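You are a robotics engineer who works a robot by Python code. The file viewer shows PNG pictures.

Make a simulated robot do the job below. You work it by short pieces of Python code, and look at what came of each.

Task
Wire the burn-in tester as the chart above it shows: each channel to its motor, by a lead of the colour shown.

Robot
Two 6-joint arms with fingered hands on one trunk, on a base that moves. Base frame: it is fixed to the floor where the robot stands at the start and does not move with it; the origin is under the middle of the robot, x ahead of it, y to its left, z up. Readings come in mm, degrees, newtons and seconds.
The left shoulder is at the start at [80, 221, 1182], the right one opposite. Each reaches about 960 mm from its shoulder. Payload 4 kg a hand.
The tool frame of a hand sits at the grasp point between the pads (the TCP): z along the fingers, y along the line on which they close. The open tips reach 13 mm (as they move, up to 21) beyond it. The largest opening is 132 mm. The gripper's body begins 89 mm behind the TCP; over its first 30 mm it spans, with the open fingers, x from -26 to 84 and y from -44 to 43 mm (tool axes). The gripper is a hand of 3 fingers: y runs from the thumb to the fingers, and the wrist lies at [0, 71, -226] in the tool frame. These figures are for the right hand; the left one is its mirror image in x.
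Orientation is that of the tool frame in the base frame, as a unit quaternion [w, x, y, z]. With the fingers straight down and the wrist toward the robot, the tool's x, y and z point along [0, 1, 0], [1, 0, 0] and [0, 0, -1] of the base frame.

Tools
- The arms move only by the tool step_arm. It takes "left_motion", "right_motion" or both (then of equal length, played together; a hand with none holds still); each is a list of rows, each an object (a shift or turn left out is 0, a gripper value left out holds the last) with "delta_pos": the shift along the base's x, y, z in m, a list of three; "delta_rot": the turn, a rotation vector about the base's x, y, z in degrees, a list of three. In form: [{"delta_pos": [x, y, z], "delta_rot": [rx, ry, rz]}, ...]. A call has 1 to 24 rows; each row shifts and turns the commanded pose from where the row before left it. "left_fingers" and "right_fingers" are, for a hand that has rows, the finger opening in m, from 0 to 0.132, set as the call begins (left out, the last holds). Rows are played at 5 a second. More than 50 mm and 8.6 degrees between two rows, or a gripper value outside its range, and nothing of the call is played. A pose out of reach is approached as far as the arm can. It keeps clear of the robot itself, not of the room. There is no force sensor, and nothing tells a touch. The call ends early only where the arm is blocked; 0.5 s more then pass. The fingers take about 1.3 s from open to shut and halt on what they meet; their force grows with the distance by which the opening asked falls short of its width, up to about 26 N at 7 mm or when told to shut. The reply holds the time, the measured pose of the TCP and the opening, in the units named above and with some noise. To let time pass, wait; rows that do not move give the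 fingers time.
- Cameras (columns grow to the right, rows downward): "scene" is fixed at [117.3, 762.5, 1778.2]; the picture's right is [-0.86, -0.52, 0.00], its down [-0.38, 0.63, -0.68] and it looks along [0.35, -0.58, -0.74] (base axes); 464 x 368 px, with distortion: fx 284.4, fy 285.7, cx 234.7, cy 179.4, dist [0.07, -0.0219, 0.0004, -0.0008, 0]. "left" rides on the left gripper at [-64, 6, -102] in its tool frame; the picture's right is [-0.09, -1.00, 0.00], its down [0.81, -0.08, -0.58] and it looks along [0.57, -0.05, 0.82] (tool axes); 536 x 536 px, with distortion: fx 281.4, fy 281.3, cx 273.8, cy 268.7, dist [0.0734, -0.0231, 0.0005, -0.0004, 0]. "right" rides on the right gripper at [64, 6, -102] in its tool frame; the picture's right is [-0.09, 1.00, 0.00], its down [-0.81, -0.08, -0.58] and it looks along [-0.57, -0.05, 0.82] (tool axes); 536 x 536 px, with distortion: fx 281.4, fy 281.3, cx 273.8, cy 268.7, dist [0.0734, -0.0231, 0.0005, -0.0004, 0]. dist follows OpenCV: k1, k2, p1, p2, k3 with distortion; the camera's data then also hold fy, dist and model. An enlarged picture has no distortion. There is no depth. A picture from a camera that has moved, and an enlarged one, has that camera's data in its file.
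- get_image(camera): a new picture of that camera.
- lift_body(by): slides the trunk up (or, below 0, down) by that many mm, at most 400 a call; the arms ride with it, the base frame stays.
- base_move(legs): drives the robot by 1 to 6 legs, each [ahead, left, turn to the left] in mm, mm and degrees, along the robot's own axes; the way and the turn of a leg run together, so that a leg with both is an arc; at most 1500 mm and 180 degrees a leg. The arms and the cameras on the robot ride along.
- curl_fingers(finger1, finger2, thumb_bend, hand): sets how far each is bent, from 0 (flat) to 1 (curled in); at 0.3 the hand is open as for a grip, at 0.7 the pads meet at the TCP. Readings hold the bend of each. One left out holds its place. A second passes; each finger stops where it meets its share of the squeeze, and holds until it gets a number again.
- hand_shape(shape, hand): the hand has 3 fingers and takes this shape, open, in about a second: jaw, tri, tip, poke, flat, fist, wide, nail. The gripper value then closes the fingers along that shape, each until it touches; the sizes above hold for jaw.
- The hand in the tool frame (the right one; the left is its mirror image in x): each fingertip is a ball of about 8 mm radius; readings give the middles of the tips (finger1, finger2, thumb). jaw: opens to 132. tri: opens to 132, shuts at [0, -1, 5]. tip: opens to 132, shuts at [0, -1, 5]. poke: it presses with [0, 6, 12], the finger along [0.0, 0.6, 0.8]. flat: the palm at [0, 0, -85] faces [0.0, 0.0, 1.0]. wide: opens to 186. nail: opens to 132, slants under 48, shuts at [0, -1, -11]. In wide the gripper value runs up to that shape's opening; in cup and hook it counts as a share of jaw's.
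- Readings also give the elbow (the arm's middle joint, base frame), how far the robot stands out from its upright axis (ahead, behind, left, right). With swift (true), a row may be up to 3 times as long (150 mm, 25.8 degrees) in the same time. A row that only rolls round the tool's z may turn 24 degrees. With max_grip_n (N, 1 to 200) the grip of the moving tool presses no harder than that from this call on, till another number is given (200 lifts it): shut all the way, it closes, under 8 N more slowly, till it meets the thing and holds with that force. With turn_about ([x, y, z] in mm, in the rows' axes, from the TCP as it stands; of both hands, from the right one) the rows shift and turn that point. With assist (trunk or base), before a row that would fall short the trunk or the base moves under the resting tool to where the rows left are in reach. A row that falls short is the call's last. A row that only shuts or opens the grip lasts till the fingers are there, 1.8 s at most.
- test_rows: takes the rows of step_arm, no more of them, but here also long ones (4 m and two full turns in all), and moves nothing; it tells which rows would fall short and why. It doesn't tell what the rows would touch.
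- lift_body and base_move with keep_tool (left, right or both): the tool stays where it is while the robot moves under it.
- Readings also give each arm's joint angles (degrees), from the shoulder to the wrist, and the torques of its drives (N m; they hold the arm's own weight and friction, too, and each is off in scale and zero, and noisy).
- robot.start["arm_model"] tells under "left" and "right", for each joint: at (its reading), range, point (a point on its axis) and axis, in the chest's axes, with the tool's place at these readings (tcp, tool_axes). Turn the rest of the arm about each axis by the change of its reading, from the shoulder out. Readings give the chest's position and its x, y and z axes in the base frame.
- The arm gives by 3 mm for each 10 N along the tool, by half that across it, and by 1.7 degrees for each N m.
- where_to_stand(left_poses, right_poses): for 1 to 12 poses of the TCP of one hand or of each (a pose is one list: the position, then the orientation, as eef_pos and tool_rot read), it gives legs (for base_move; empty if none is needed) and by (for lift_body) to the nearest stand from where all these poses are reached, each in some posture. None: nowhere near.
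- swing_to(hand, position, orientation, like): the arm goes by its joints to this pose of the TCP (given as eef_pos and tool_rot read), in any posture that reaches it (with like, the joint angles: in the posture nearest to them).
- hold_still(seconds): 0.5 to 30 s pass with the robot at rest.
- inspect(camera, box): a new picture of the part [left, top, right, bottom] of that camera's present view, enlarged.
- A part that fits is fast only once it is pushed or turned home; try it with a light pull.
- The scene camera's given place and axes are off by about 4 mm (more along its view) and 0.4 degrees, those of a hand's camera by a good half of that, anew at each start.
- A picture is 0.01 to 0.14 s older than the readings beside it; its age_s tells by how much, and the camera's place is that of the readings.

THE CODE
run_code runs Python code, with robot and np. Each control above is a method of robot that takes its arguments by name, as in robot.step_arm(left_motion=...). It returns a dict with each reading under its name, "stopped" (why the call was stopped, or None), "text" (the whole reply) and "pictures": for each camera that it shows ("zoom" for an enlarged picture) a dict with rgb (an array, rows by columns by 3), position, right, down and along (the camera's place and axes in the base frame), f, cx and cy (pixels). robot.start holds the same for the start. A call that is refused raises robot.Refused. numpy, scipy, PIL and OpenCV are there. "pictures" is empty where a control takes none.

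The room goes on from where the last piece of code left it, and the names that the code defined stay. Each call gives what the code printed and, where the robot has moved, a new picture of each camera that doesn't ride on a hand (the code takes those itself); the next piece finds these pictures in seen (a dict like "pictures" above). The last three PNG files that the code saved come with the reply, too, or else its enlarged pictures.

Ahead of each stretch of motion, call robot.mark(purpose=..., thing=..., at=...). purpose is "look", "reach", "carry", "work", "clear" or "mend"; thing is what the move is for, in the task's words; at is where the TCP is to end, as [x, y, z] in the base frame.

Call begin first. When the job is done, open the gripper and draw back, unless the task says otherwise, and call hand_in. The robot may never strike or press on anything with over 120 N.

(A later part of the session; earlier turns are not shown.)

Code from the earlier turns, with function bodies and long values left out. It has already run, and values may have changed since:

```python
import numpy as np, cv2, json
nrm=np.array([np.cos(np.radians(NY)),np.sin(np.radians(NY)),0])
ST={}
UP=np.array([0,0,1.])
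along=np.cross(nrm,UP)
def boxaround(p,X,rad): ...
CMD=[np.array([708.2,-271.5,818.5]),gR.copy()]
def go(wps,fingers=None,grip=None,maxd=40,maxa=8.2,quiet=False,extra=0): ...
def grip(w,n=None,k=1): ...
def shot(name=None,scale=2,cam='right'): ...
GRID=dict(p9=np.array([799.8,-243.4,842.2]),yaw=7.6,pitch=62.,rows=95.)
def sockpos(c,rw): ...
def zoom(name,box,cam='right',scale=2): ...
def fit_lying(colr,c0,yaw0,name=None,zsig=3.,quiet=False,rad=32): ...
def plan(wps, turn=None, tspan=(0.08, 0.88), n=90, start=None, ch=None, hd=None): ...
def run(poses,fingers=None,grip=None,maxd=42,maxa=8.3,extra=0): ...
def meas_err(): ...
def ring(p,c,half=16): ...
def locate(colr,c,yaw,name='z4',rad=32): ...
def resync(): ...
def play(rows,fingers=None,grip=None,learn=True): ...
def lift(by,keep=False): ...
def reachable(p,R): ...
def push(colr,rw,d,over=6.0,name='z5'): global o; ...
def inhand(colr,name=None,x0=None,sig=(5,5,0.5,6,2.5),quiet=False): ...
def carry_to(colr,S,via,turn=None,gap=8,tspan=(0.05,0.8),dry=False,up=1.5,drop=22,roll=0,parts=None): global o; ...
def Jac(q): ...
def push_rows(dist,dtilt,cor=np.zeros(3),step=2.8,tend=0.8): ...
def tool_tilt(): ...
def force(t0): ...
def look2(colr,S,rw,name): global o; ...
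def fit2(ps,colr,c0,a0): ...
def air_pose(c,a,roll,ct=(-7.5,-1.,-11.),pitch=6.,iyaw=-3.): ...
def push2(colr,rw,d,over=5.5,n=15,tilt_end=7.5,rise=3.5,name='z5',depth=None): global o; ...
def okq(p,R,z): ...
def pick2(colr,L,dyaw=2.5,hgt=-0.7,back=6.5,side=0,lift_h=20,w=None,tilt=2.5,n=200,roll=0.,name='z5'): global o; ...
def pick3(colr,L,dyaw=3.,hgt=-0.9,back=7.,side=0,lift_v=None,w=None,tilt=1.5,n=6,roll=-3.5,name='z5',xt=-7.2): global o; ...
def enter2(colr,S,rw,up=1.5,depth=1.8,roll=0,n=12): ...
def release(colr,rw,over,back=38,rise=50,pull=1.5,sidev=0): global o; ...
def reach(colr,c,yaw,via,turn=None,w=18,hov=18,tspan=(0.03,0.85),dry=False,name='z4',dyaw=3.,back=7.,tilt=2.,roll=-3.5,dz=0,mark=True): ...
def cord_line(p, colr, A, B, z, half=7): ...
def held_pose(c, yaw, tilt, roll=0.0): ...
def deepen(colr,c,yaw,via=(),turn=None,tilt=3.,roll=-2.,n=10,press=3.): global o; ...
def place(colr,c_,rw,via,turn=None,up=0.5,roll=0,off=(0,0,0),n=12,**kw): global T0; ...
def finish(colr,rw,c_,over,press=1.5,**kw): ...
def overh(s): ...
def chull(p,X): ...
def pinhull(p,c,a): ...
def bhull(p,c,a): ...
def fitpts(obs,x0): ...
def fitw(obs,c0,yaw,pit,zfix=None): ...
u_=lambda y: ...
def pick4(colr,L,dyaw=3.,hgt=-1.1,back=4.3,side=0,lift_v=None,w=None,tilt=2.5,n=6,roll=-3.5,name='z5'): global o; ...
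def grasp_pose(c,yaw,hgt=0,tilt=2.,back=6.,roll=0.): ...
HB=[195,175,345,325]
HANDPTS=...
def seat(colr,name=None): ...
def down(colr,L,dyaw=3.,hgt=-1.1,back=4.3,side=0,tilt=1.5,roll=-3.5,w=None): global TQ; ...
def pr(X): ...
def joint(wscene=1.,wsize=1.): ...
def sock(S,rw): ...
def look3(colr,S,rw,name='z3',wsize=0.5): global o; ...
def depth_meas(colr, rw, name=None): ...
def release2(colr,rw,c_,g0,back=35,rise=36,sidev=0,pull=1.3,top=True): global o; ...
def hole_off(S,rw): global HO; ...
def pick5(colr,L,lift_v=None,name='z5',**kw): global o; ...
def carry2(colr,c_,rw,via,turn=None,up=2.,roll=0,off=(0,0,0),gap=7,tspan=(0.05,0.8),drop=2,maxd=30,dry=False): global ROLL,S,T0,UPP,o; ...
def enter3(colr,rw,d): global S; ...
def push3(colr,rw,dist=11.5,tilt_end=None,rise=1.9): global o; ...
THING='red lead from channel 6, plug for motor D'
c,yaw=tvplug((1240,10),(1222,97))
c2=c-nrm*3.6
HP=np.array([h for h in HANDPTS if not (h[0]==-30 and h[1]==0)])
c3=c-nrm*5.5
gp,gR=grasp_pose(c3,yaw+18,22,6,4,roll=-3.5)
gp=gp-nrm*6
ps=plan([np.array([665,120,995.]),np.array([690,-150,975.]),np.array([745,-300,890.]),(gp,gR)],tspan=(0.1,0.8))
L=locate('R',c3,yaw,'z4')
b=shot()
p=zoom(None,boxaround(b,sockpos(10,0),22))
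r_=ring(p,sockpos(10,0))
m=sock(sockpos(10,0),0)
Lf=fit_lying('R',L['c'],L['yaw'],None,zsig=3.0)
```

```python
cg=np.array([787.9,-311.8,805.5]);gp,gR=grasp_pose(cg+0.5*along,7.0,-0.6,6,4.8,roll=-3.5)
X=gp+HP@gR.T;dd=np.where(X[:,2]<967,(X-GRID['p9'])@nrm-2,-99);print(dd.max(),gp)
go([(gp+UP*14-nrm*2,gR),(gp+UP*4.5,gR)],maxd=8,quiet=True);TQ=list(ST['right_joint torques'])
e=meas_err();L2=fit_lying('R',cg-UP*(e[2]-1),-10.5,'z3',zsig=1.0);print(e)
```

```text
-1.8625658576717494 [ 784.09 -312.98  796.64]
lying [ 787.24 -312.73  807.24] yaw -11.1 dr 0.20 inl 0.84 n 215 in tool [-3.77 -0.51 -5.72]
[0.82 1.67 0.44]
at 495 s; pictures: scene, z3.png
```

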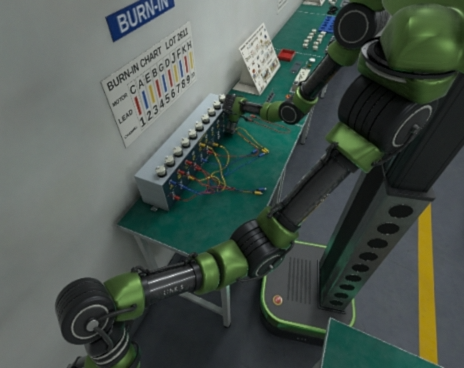

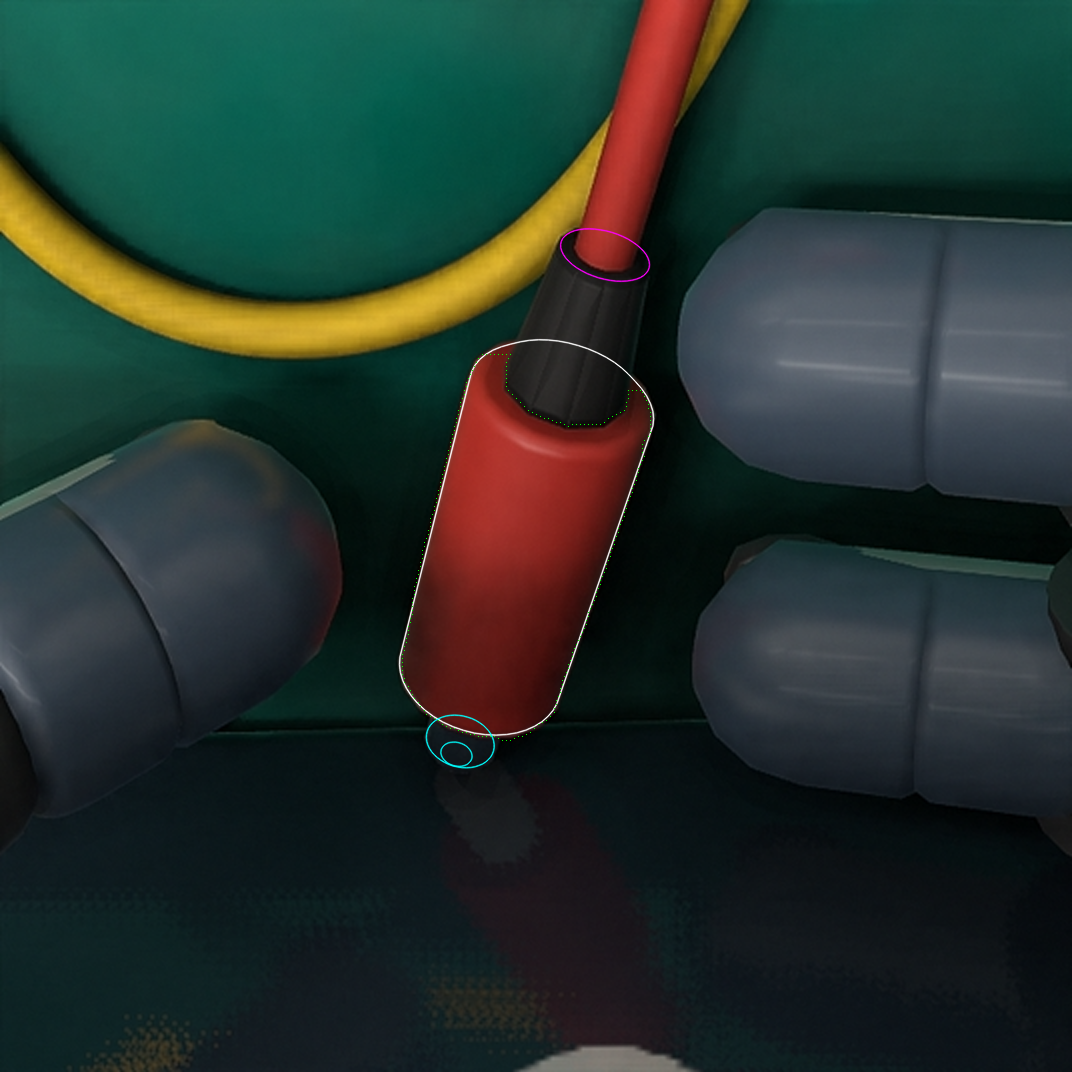

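```python
go([(gp,gR)],maxd=6,quiet=True);e=meas_err();print('down z %.1f'%(CMD[0][2]+e[2]),e);force(TQ)
grip(0,5);seat('R','z3');o=inhand('R','z5',x0=[-4,-1,-9,-8,4]);print(meas_err())
```

```text
down z 799.0 [0.32 1.36 2.32]
force fwd -4.9 along 2.8 up -1.4, moment about left -1.18
t 497.2 w 7.8 [[11.6, 12.5, -11.3], [-11.8, 11.5, -10.3], [0.0, -12.0, -12.1]] meas-cmd [0.91 0.98 1.56]
seat: thumb 491.5 finger 607.4 gap 116.0 | front 894.0 junction 515.3 length 378.8 w 7.8
in hand [-3.19 -0.68 -9.03 -9.18  5.82] tip [-24.79  -4.17  -6.8 ] inl 0.95 n 120
[1.02 0.87 1.74]
at 497 s; pictures: scene, z3.png, z5.png
```

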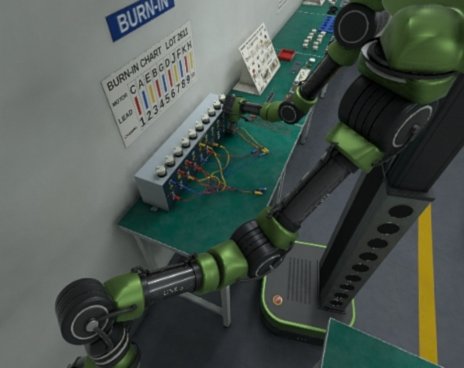

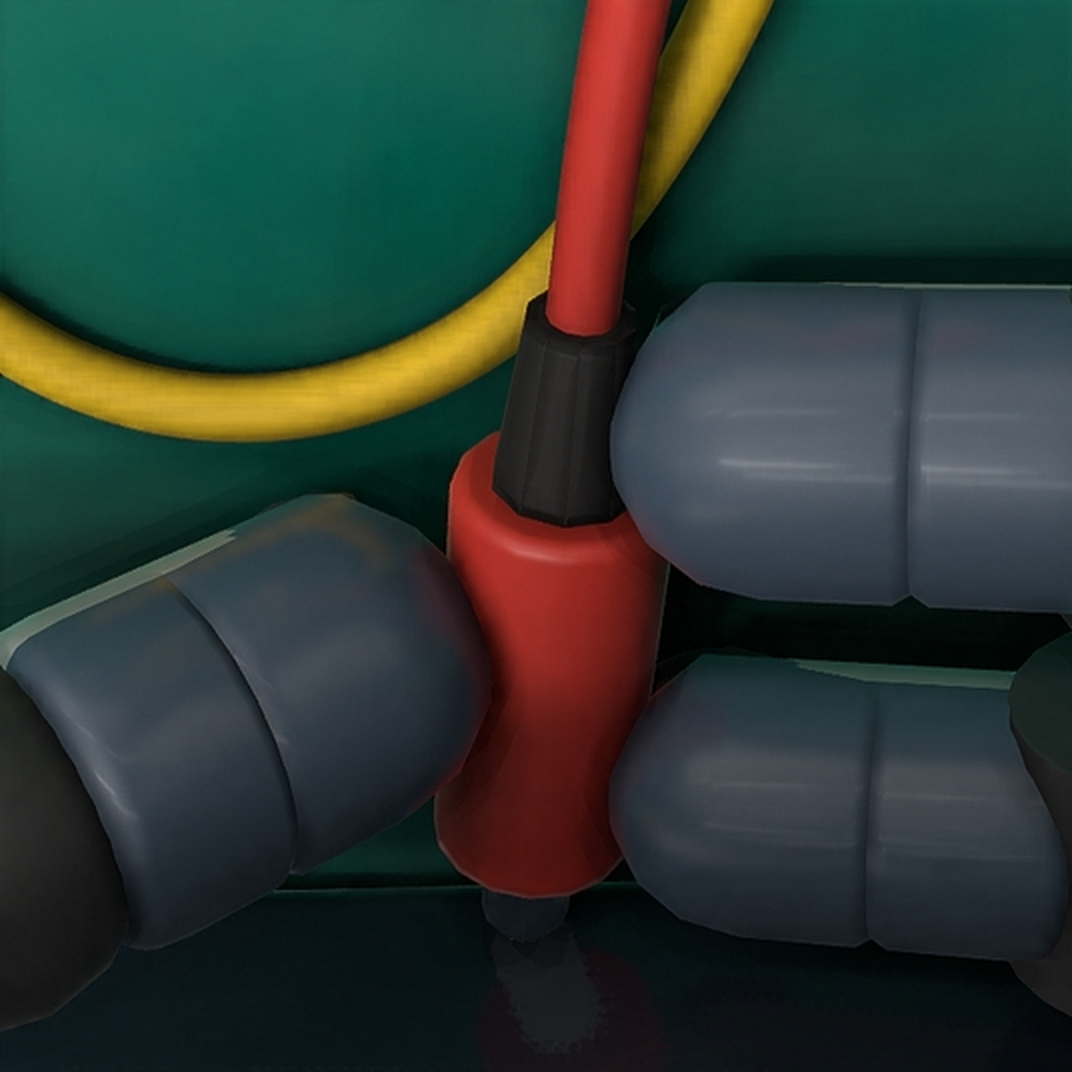

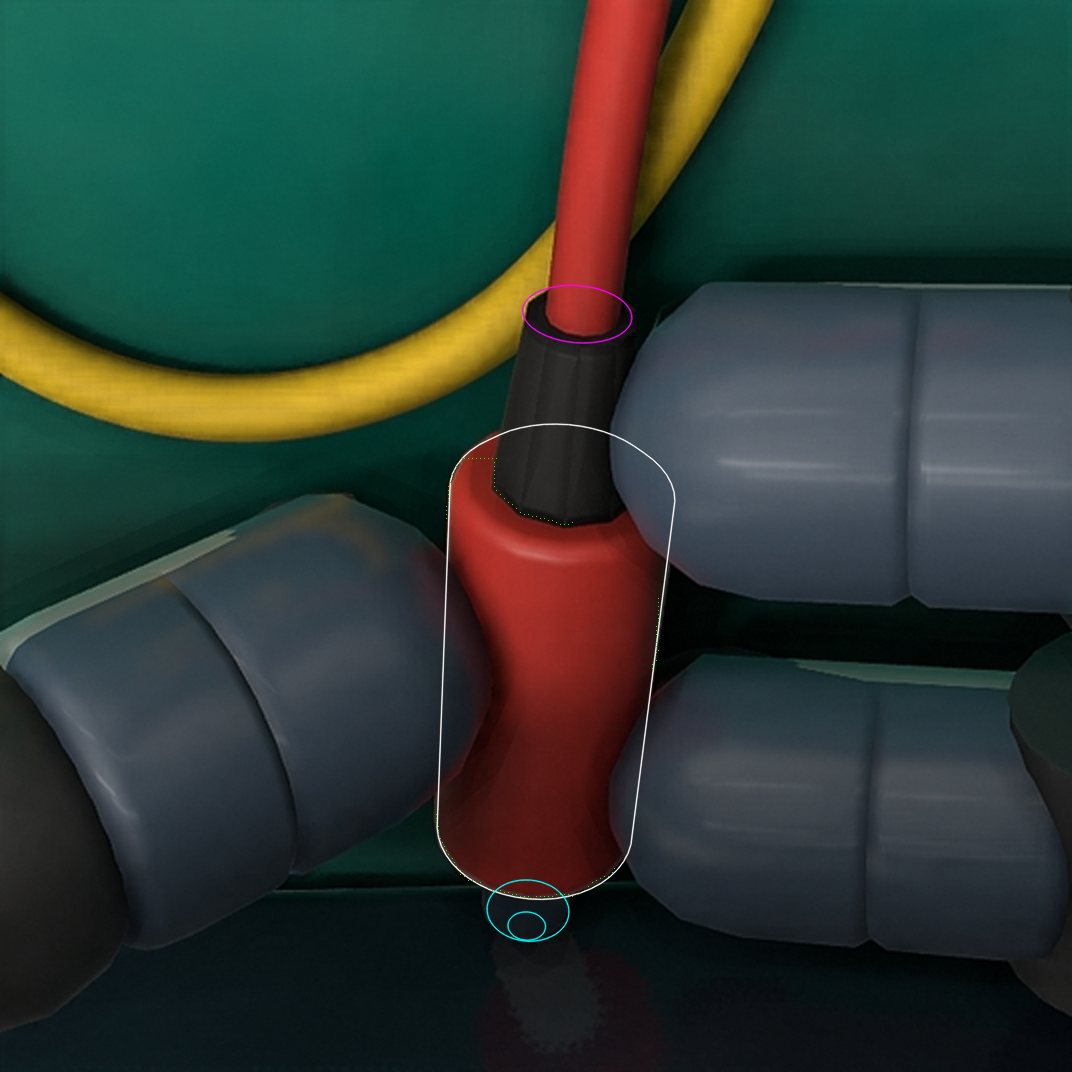

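```python
robot.mark(purpose='carry',thing=THING,at=(CMD[0]-nrm*9-along*6).tolist())
gp2,gR2=grasp_pose(cg-nrm*9-along*6,5.0,-1.0,2,4.0,roll=-3.5);print(gp2-CMD[0])
go([(gp2,gR2)],maxd=4,maxa=2,quiet=True);e=meas_err();print('z %.1f'%(CMD[0][2]+e[2]),e);seat('R');o=inhand('R','z3',x0=o['x'])
grip(0,200);seat('R');o=inhand('R','z5',x0=o['x'])
```

```text
[-9.58  5.41 -0.44]
z 796.9 [1.59 0.47 0.73]
seat: thumb 496.8 finger 612.0 gap 115.1 | front 911.2 junction 512.3 length 398.9 w 7.4
in hand [-3.73 -0.55 -9.24 -8.19  2.08] tip [-25.49  -3.68  -8.44] inl 0.96 n 123
t 499.1 w 7.1 [[12.1, 12.0, -13.0], [-11.8, 11.5, -10.3], [-0.2, -7.7, -14.7]] meas-cmd [0.39 0.47 0.8 ]
seat: thumb 551.9 finger 615.9 gap 64.0 | front 916.1 junction 510.5 length 405.7 w 7.1
in hand [-4.32  0.32 -9.05 -7.24  1.17] tip [-26.14  -2.45  -8.6 ] inl 0.56 n 98
at 499 s; pictures: scene, z3.png, z5.png
```

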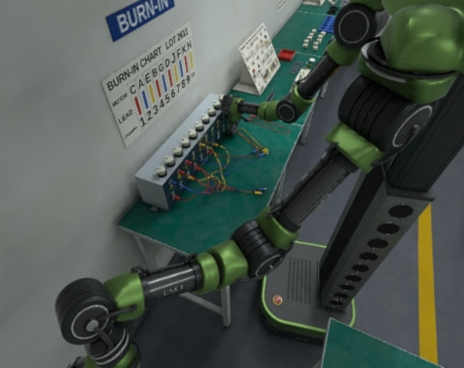

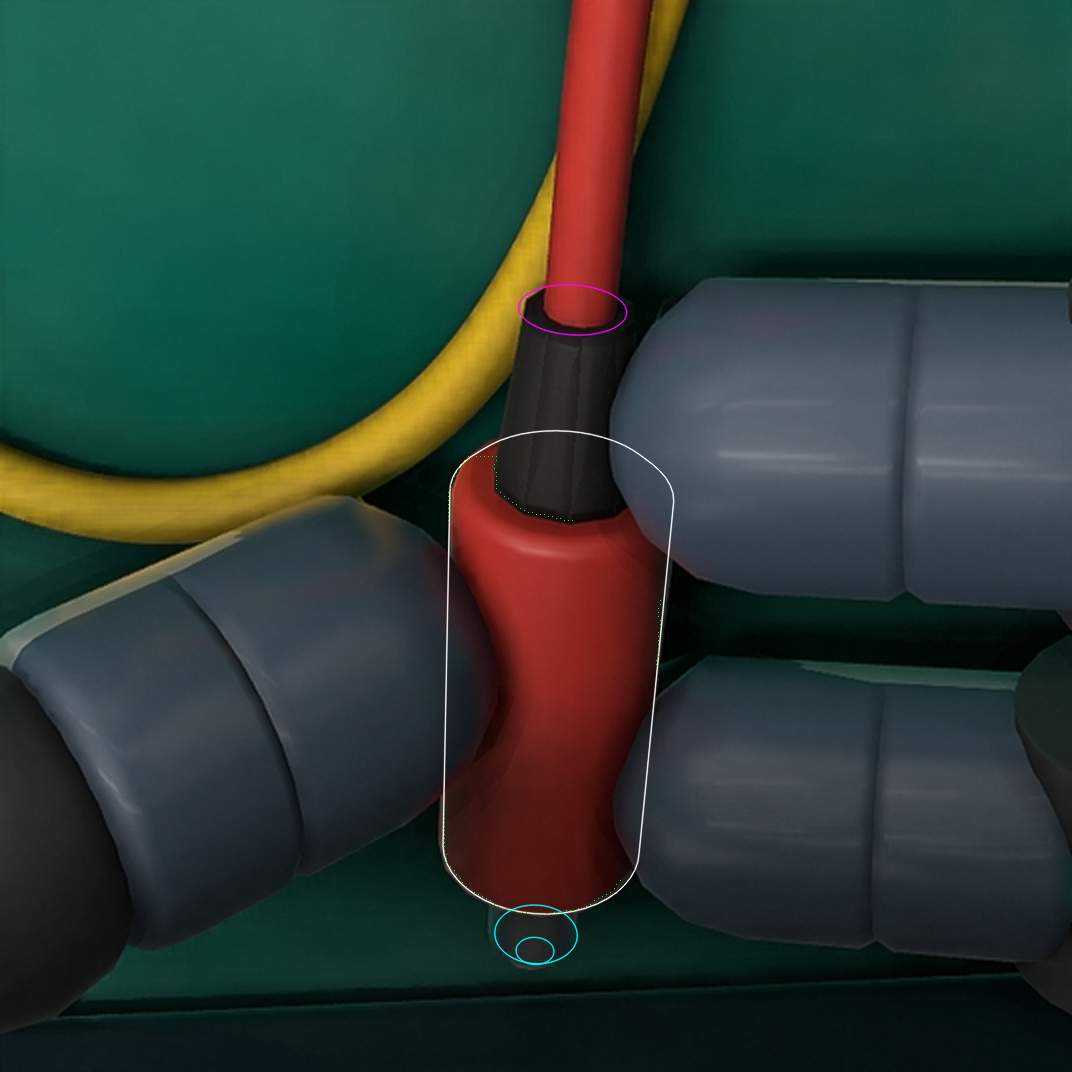

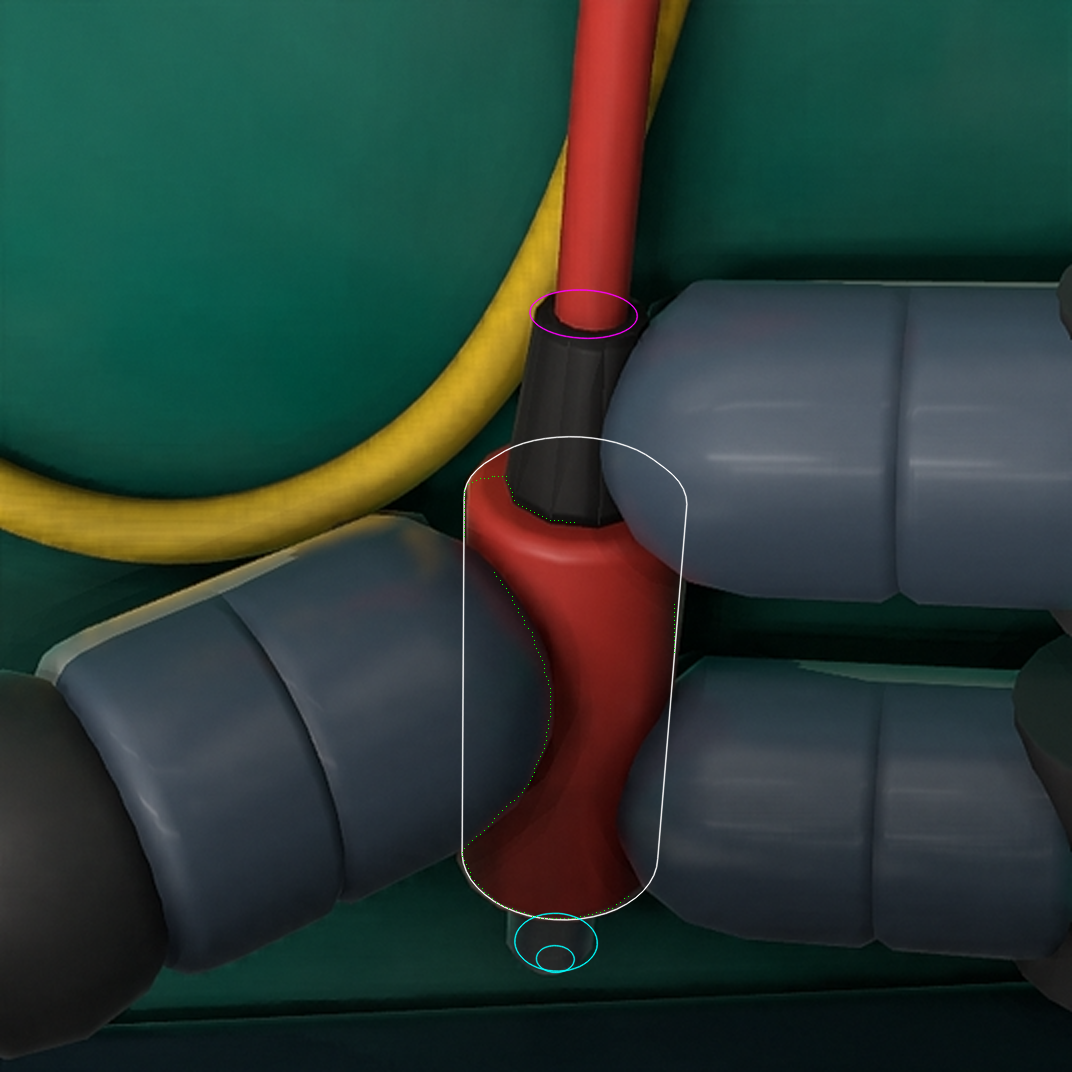

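```python
robot.mark(purpose='reach',thing=THING,at=(CMD[0]-UP*0.8).tolist())
play([{'delta_pos':[0,0,0]}],16,200)
e=meas_err();L2=fit_lying('R',CMD[0]+CMD[1]@o['ct'],-2,'z3',zsig=1.0);print(e,ST['right_fingertips'],CMD[0])
```

```text
lying [ 778.88 -311.85  805.74] yaw -6.7 dr -0.14 inl 0.64 n 218 in tool [-4.31 -5.21 -9.09]
[0.7  1.69 2.82] [[12.8, 17.1, -10.7], [-12.3, 16.9, -11.3], [-0.1, -18.3, -12.0]] [ 774.51 -307.57  796.2 ]
at 501 s; pictures: scene, z3.png
```

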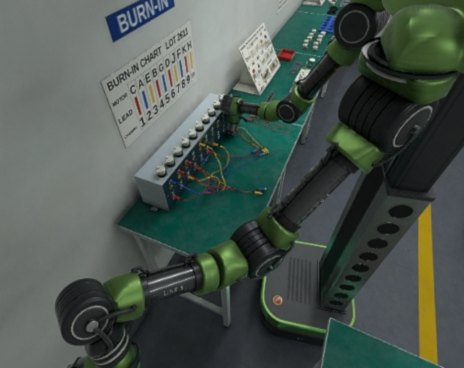

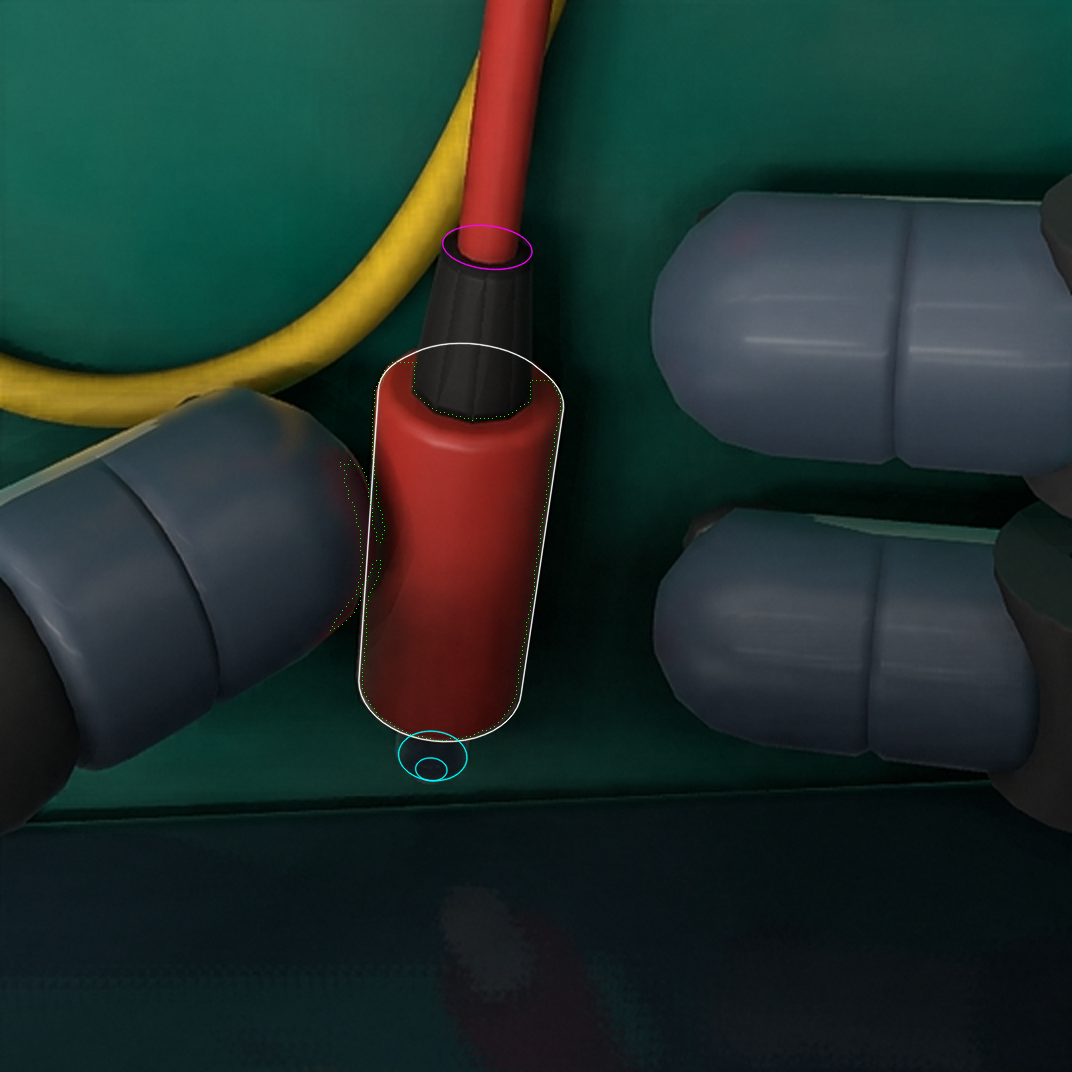

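```python
play([{'delta_pos':[0,0,-0.0004]}]);grip(0,200);s=seat('R','z3');print(meas_err())
if s[1]-s[0]>85:
    robot.mark(purpose='carry',thing=THING,at=(CMD[0]+UP*14-nrm*4).tolist())
    go([(CMD[0]+UP*5,CMD[1]),(CMD[0]+UP*14-nrm*4,CMD[1])],maxd=6,quiet=True);s=seat('R')
o=inhand('R','z5',x0=[-3.5,-1,-9,-6,0])
```

```text
t 502.7 w 6.1 [[12.5, 8.2, -11.7], [-11.7, 10.2, -10.9], [-0.7, -9.9, -15.2]] meas-cmd [-0.81  1.27  0.2 ]
seat: thumb 523.9 finger 611.2 gap 87.3 | front 939.6 junction 545.7 length 393.9 w 6.1
[-0.06  1.13  0.58]
seat: thumb 524.0 finger 569.8 gap 45.8 | front 909.2 junction 594.4 length 314.8 w 0.0
no plug in hand
at 504 s; pictures: scene, z3.png
```

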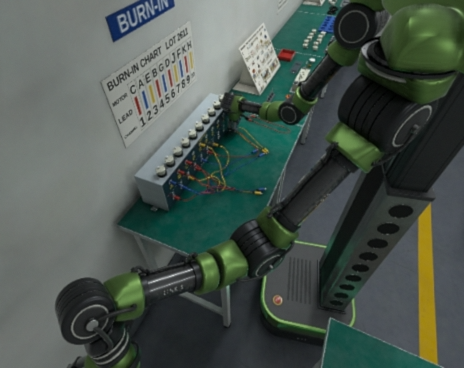

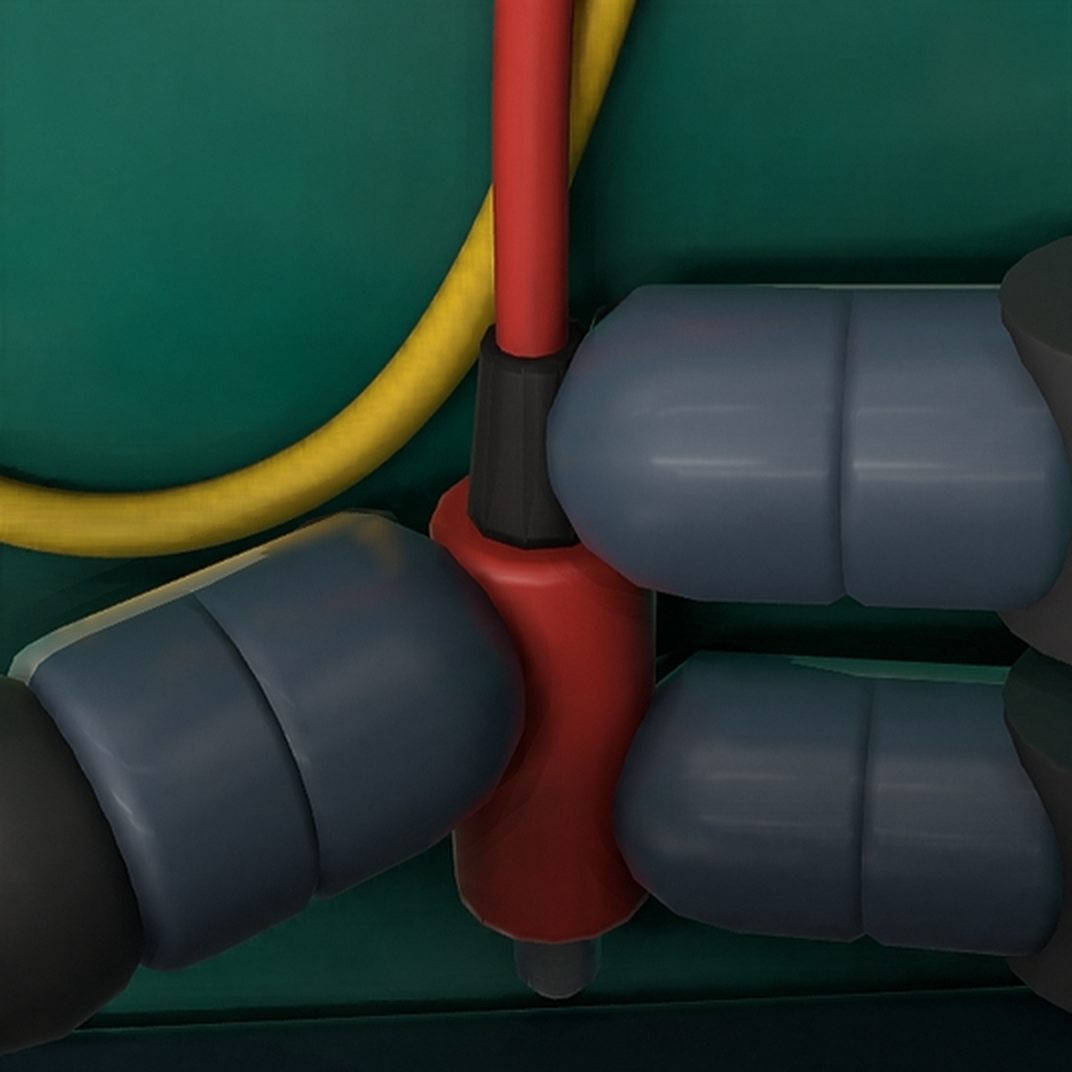

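```python
b=shot('r1');print(CMD[0],meas_err());zoom('z3',HB)
```

```text
[ 770.54 -308.1   809.8 ] [1.1  1.22 1.09]
at 507 s; pictures: r1.png, z3.png
```

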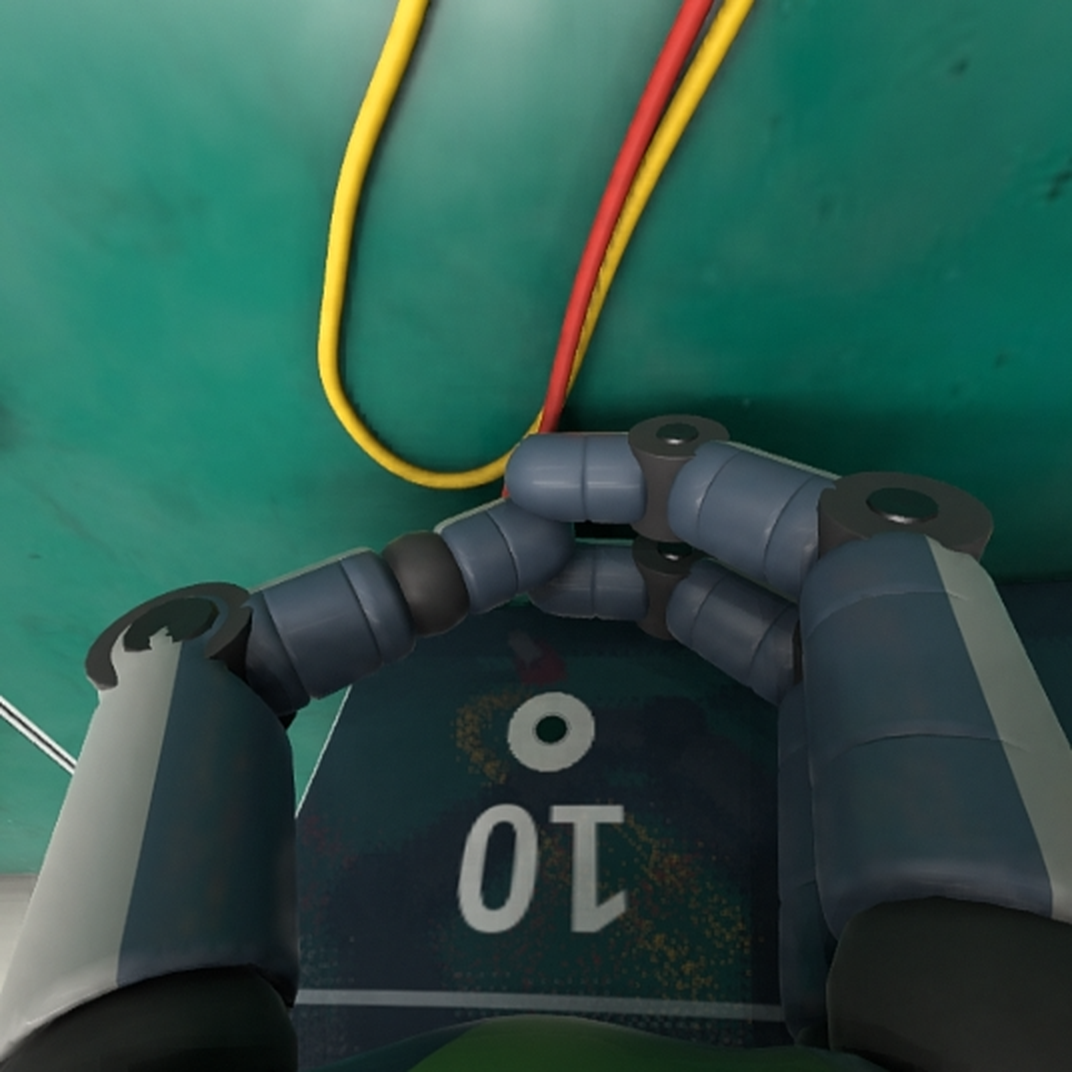

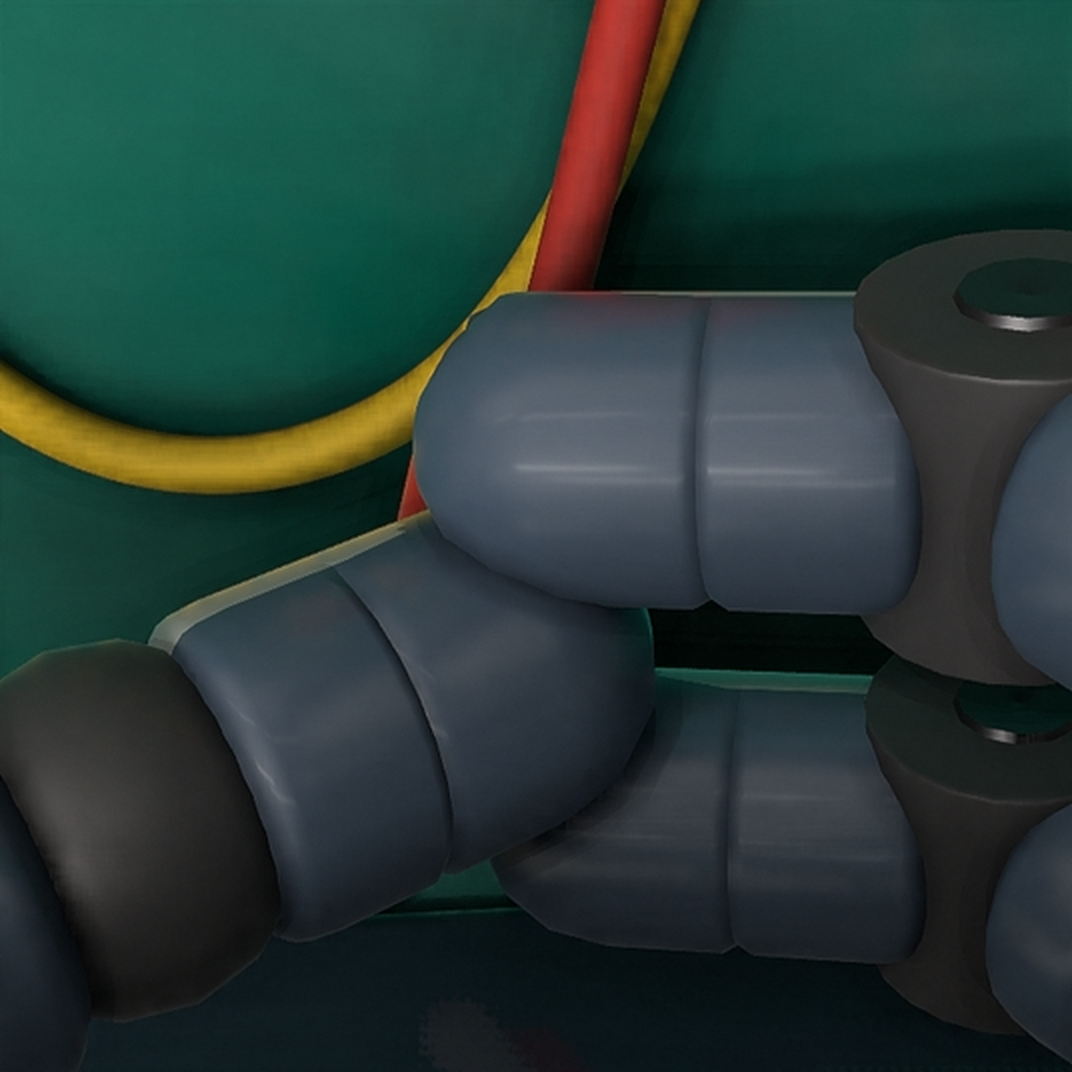

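```python
robot.mark(purpose='mend',thing=THING,at=CMD[0].tolist())
play([{'delta_pos':[0,0,0]}],18,200)
e=meas_err();L=fit_lying('R',[782,-311,805.5-e[2]],-8,'z3',zsig=0.5);print(e,(sockpos(10,0)-L['c'])@nrm+2)
```

```text
lying [ 781.86 -314.22  803.74] yaw -13.9 dr 0.16 inl 0.75 n 199 in tool [-10.51  -6.7    6.86]
[0.85 0.57 1.99] 28.0938637199454
at 508 s; pictures: scene, z3.png
```

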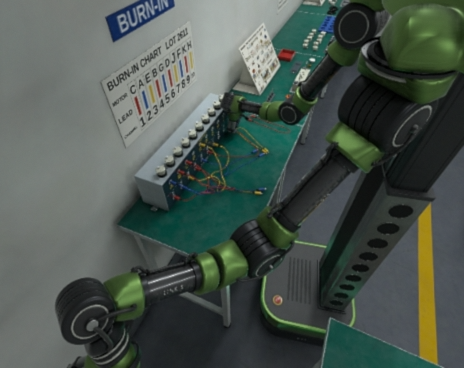

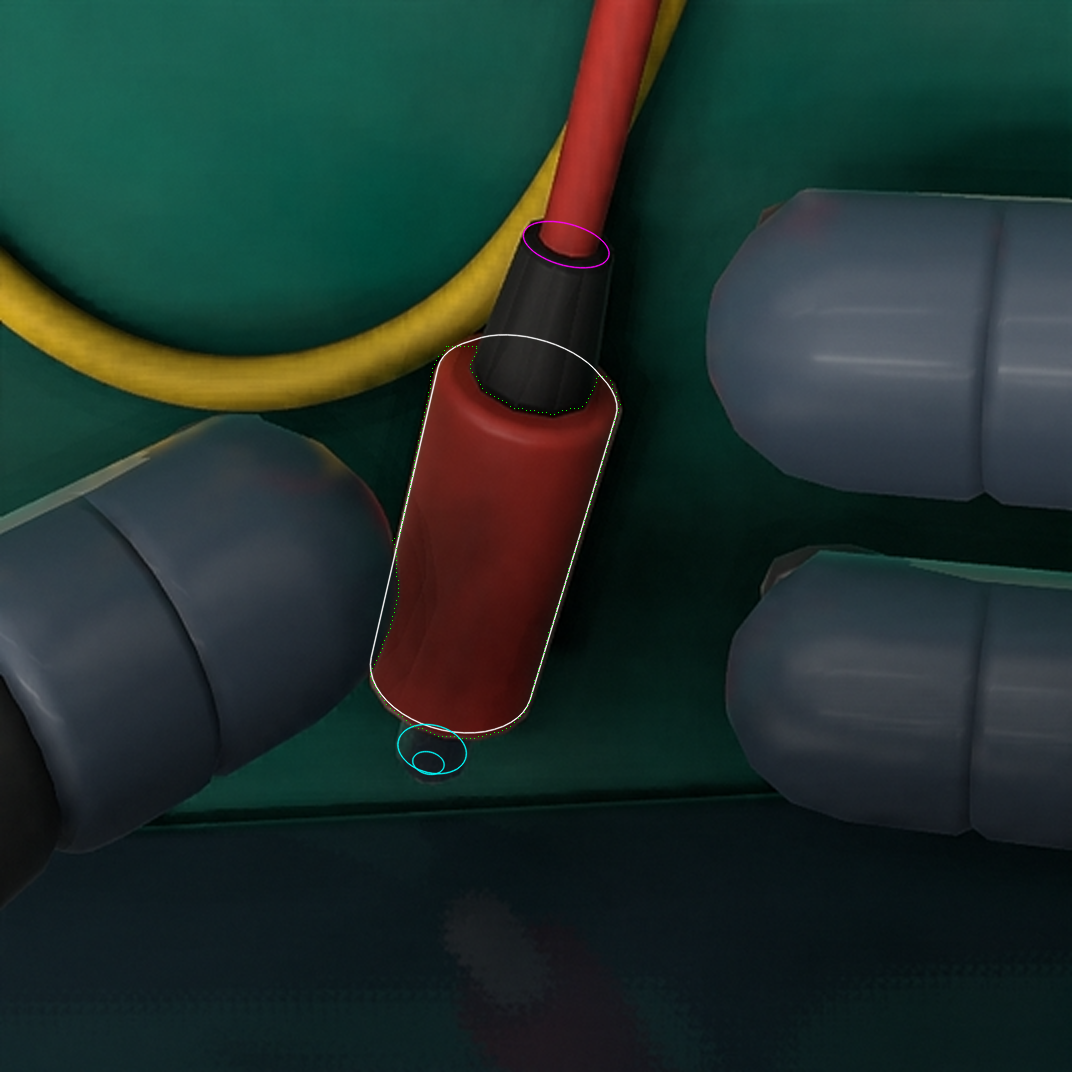

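```python
cg=np.array([781.3,-314.2,805.5]);gp,gR=grasp_pose(cg,1.0,-2.0,3,2.6,roll=-3.5)
X=gp+HP@gR.T;dd=np.where(X[:,2]<967,(X-GRID['p9'])@nrm-2,-99);print(dd.max(),gp)
go([(gp+UP*11.5,gR),(gp+UP*5.5,gR)],maxd=6,quiet=True);TQ=list(ST['right_joint torques'])
e=meas_err();L2=fit_lying('R',cg-UP*(e[2]),-14,'z3',zsig=0.3);print(e)
```

```text
-0.26619631899751695 [ 779.14 -314.44  795.21]
lying [ 782.42 -314.19  805.12] yaw -13.6 dr 0.15 inl 0.85 n 220 in tool [-3.51 -0.07 -4.23]
[-0.56  1.23  0.45]
at 509 s; pictures: scene, z3.png
```

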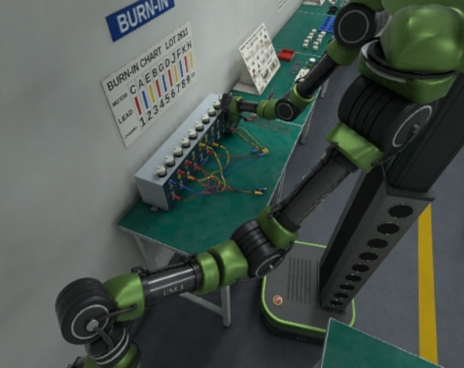

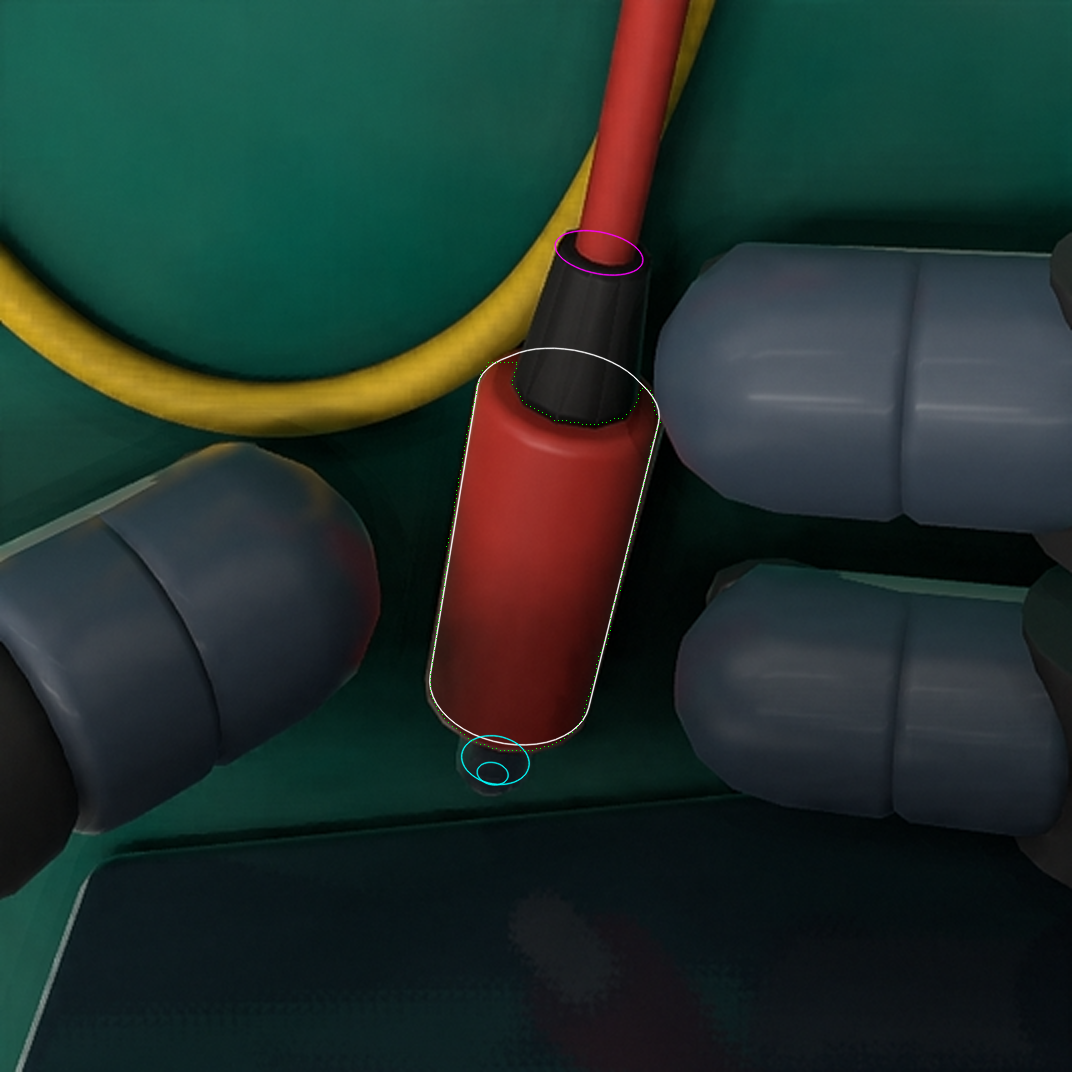

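```python
go([(gp+nrm*0.4,gR)],maxd=6,quiet=True);e=meas_err();print('down z %.1f'%(CMD[0][2]+e[2]),e);force(TQ)
grip(0,200);s=seat('R','z3');print(meas_err())
if s[1]-s[0]>85 and s[3]<528:
    robot.mark(purpose='carry',thing=THING,at=(CMD[0]+UP*14-nrm*4).tolist())
    go([(CMD[0]+UP*6,CMD[1]),(CMD[0]+UP*15-nrm*4,CMD[1])],maxd=6,quiet=True);s=seat('R')
o=inhand('R','z5',x0=[-3.5,-1,-9,-6,0])
```

```text
down z 797.1 [1.24 1.58 1.9 ]
force fwd 2.1 along 0.9 up -6.0, moment about left 0.07
t 513.9 w 8.5 [[11.7, 11.8, -12.8], [-11.2, 8.6, -9.8], [0.2, -14.5, -11.9]] meas-cmd [1.57 3.19 2.89]
seat: thumb 443.2 finger 586.5 gap 143.4 | front 901.4 junction 522.0 length 379.4 w 8.5
[2.04 2.78 2.94]
seat: thumb 529.7 finger 605.7 gap 76.1 | front 923.4 junction 516.7 length 406.7 w 6.9
in hand [-4.51 -0.78 -9.18 -8.13 -0.75] tip [-26.29  -3.89  -9.47] inl 0.71 n 118
at 515 s; pictures: scene, z3.png, z5.png
```

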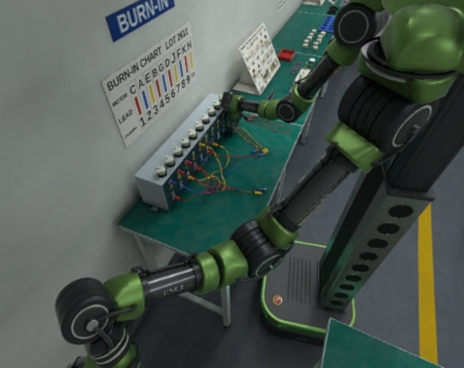

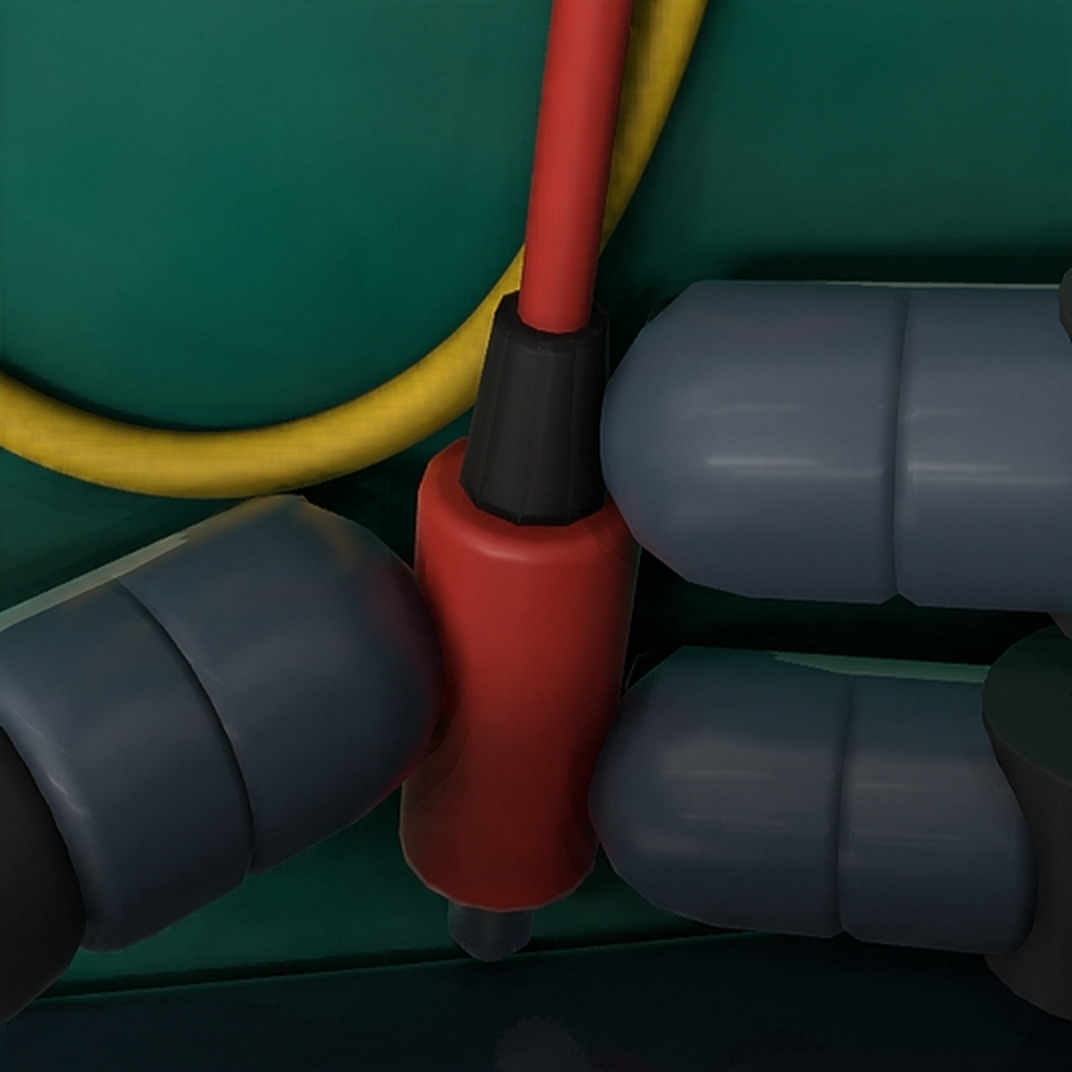

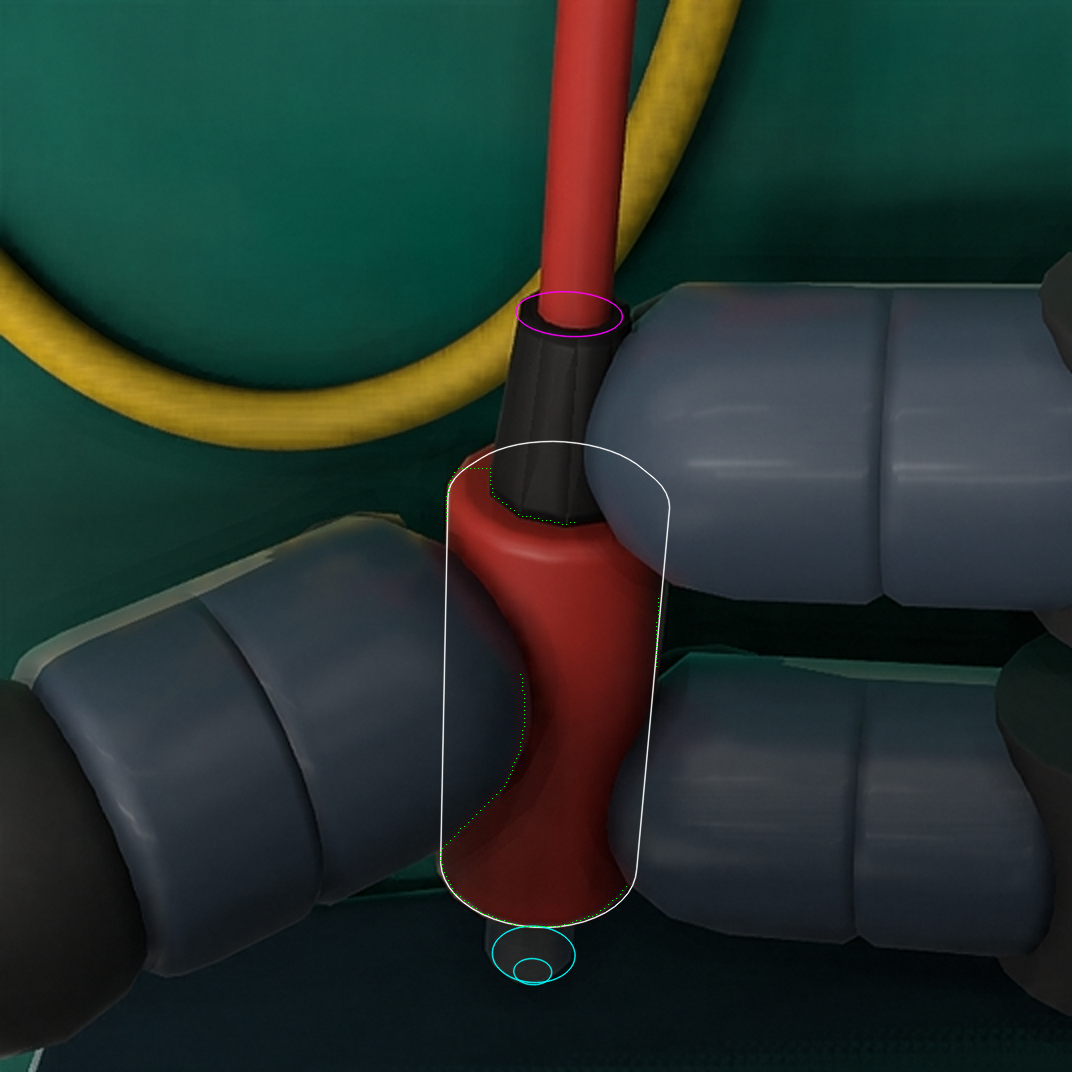

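```python
d=carry2('R',4,1,[np.array([735,-300,870.]),np.array([690,-190,940.]),np.array([672,-40,960.]),np.array([680,42,945.])],up=2.,roll=3,off=(-1.0,0.5,0.3),drop=2,tspan=(0.05,0.8),maxd=34);shot('r1')
```

```text
plan: turn 15, margin 5 jump 3, most lean 5, end off 0.0, clearance 2, lowest 811 [ -14.   21.   78.  -38. -108.  -80.]
t 520.2 rows 18 [723.73  58.93 926.68] err [1.57 1.4  1.59] [ -14.   22.   78.  -38. -107.  -80.]
seat: thumb 528.0 finger 601.4 gap 73.4 | front 885.5 junction 493.7 length 391.8 w 4.9
hole offset [-0.06 -0.5 ] r 3.37 ring 9.29 True
hand [-2.38 -0.75 -8.75 -7.57  3.4 ] | socket by size fwd 0.39 n 505 | tip rel socket: fwd -9.50 along 0.10 up 1.03 axis yaw/pitch 8.4 -2.1
at 520 s; pictures: scene, z2.png, r1.png
```

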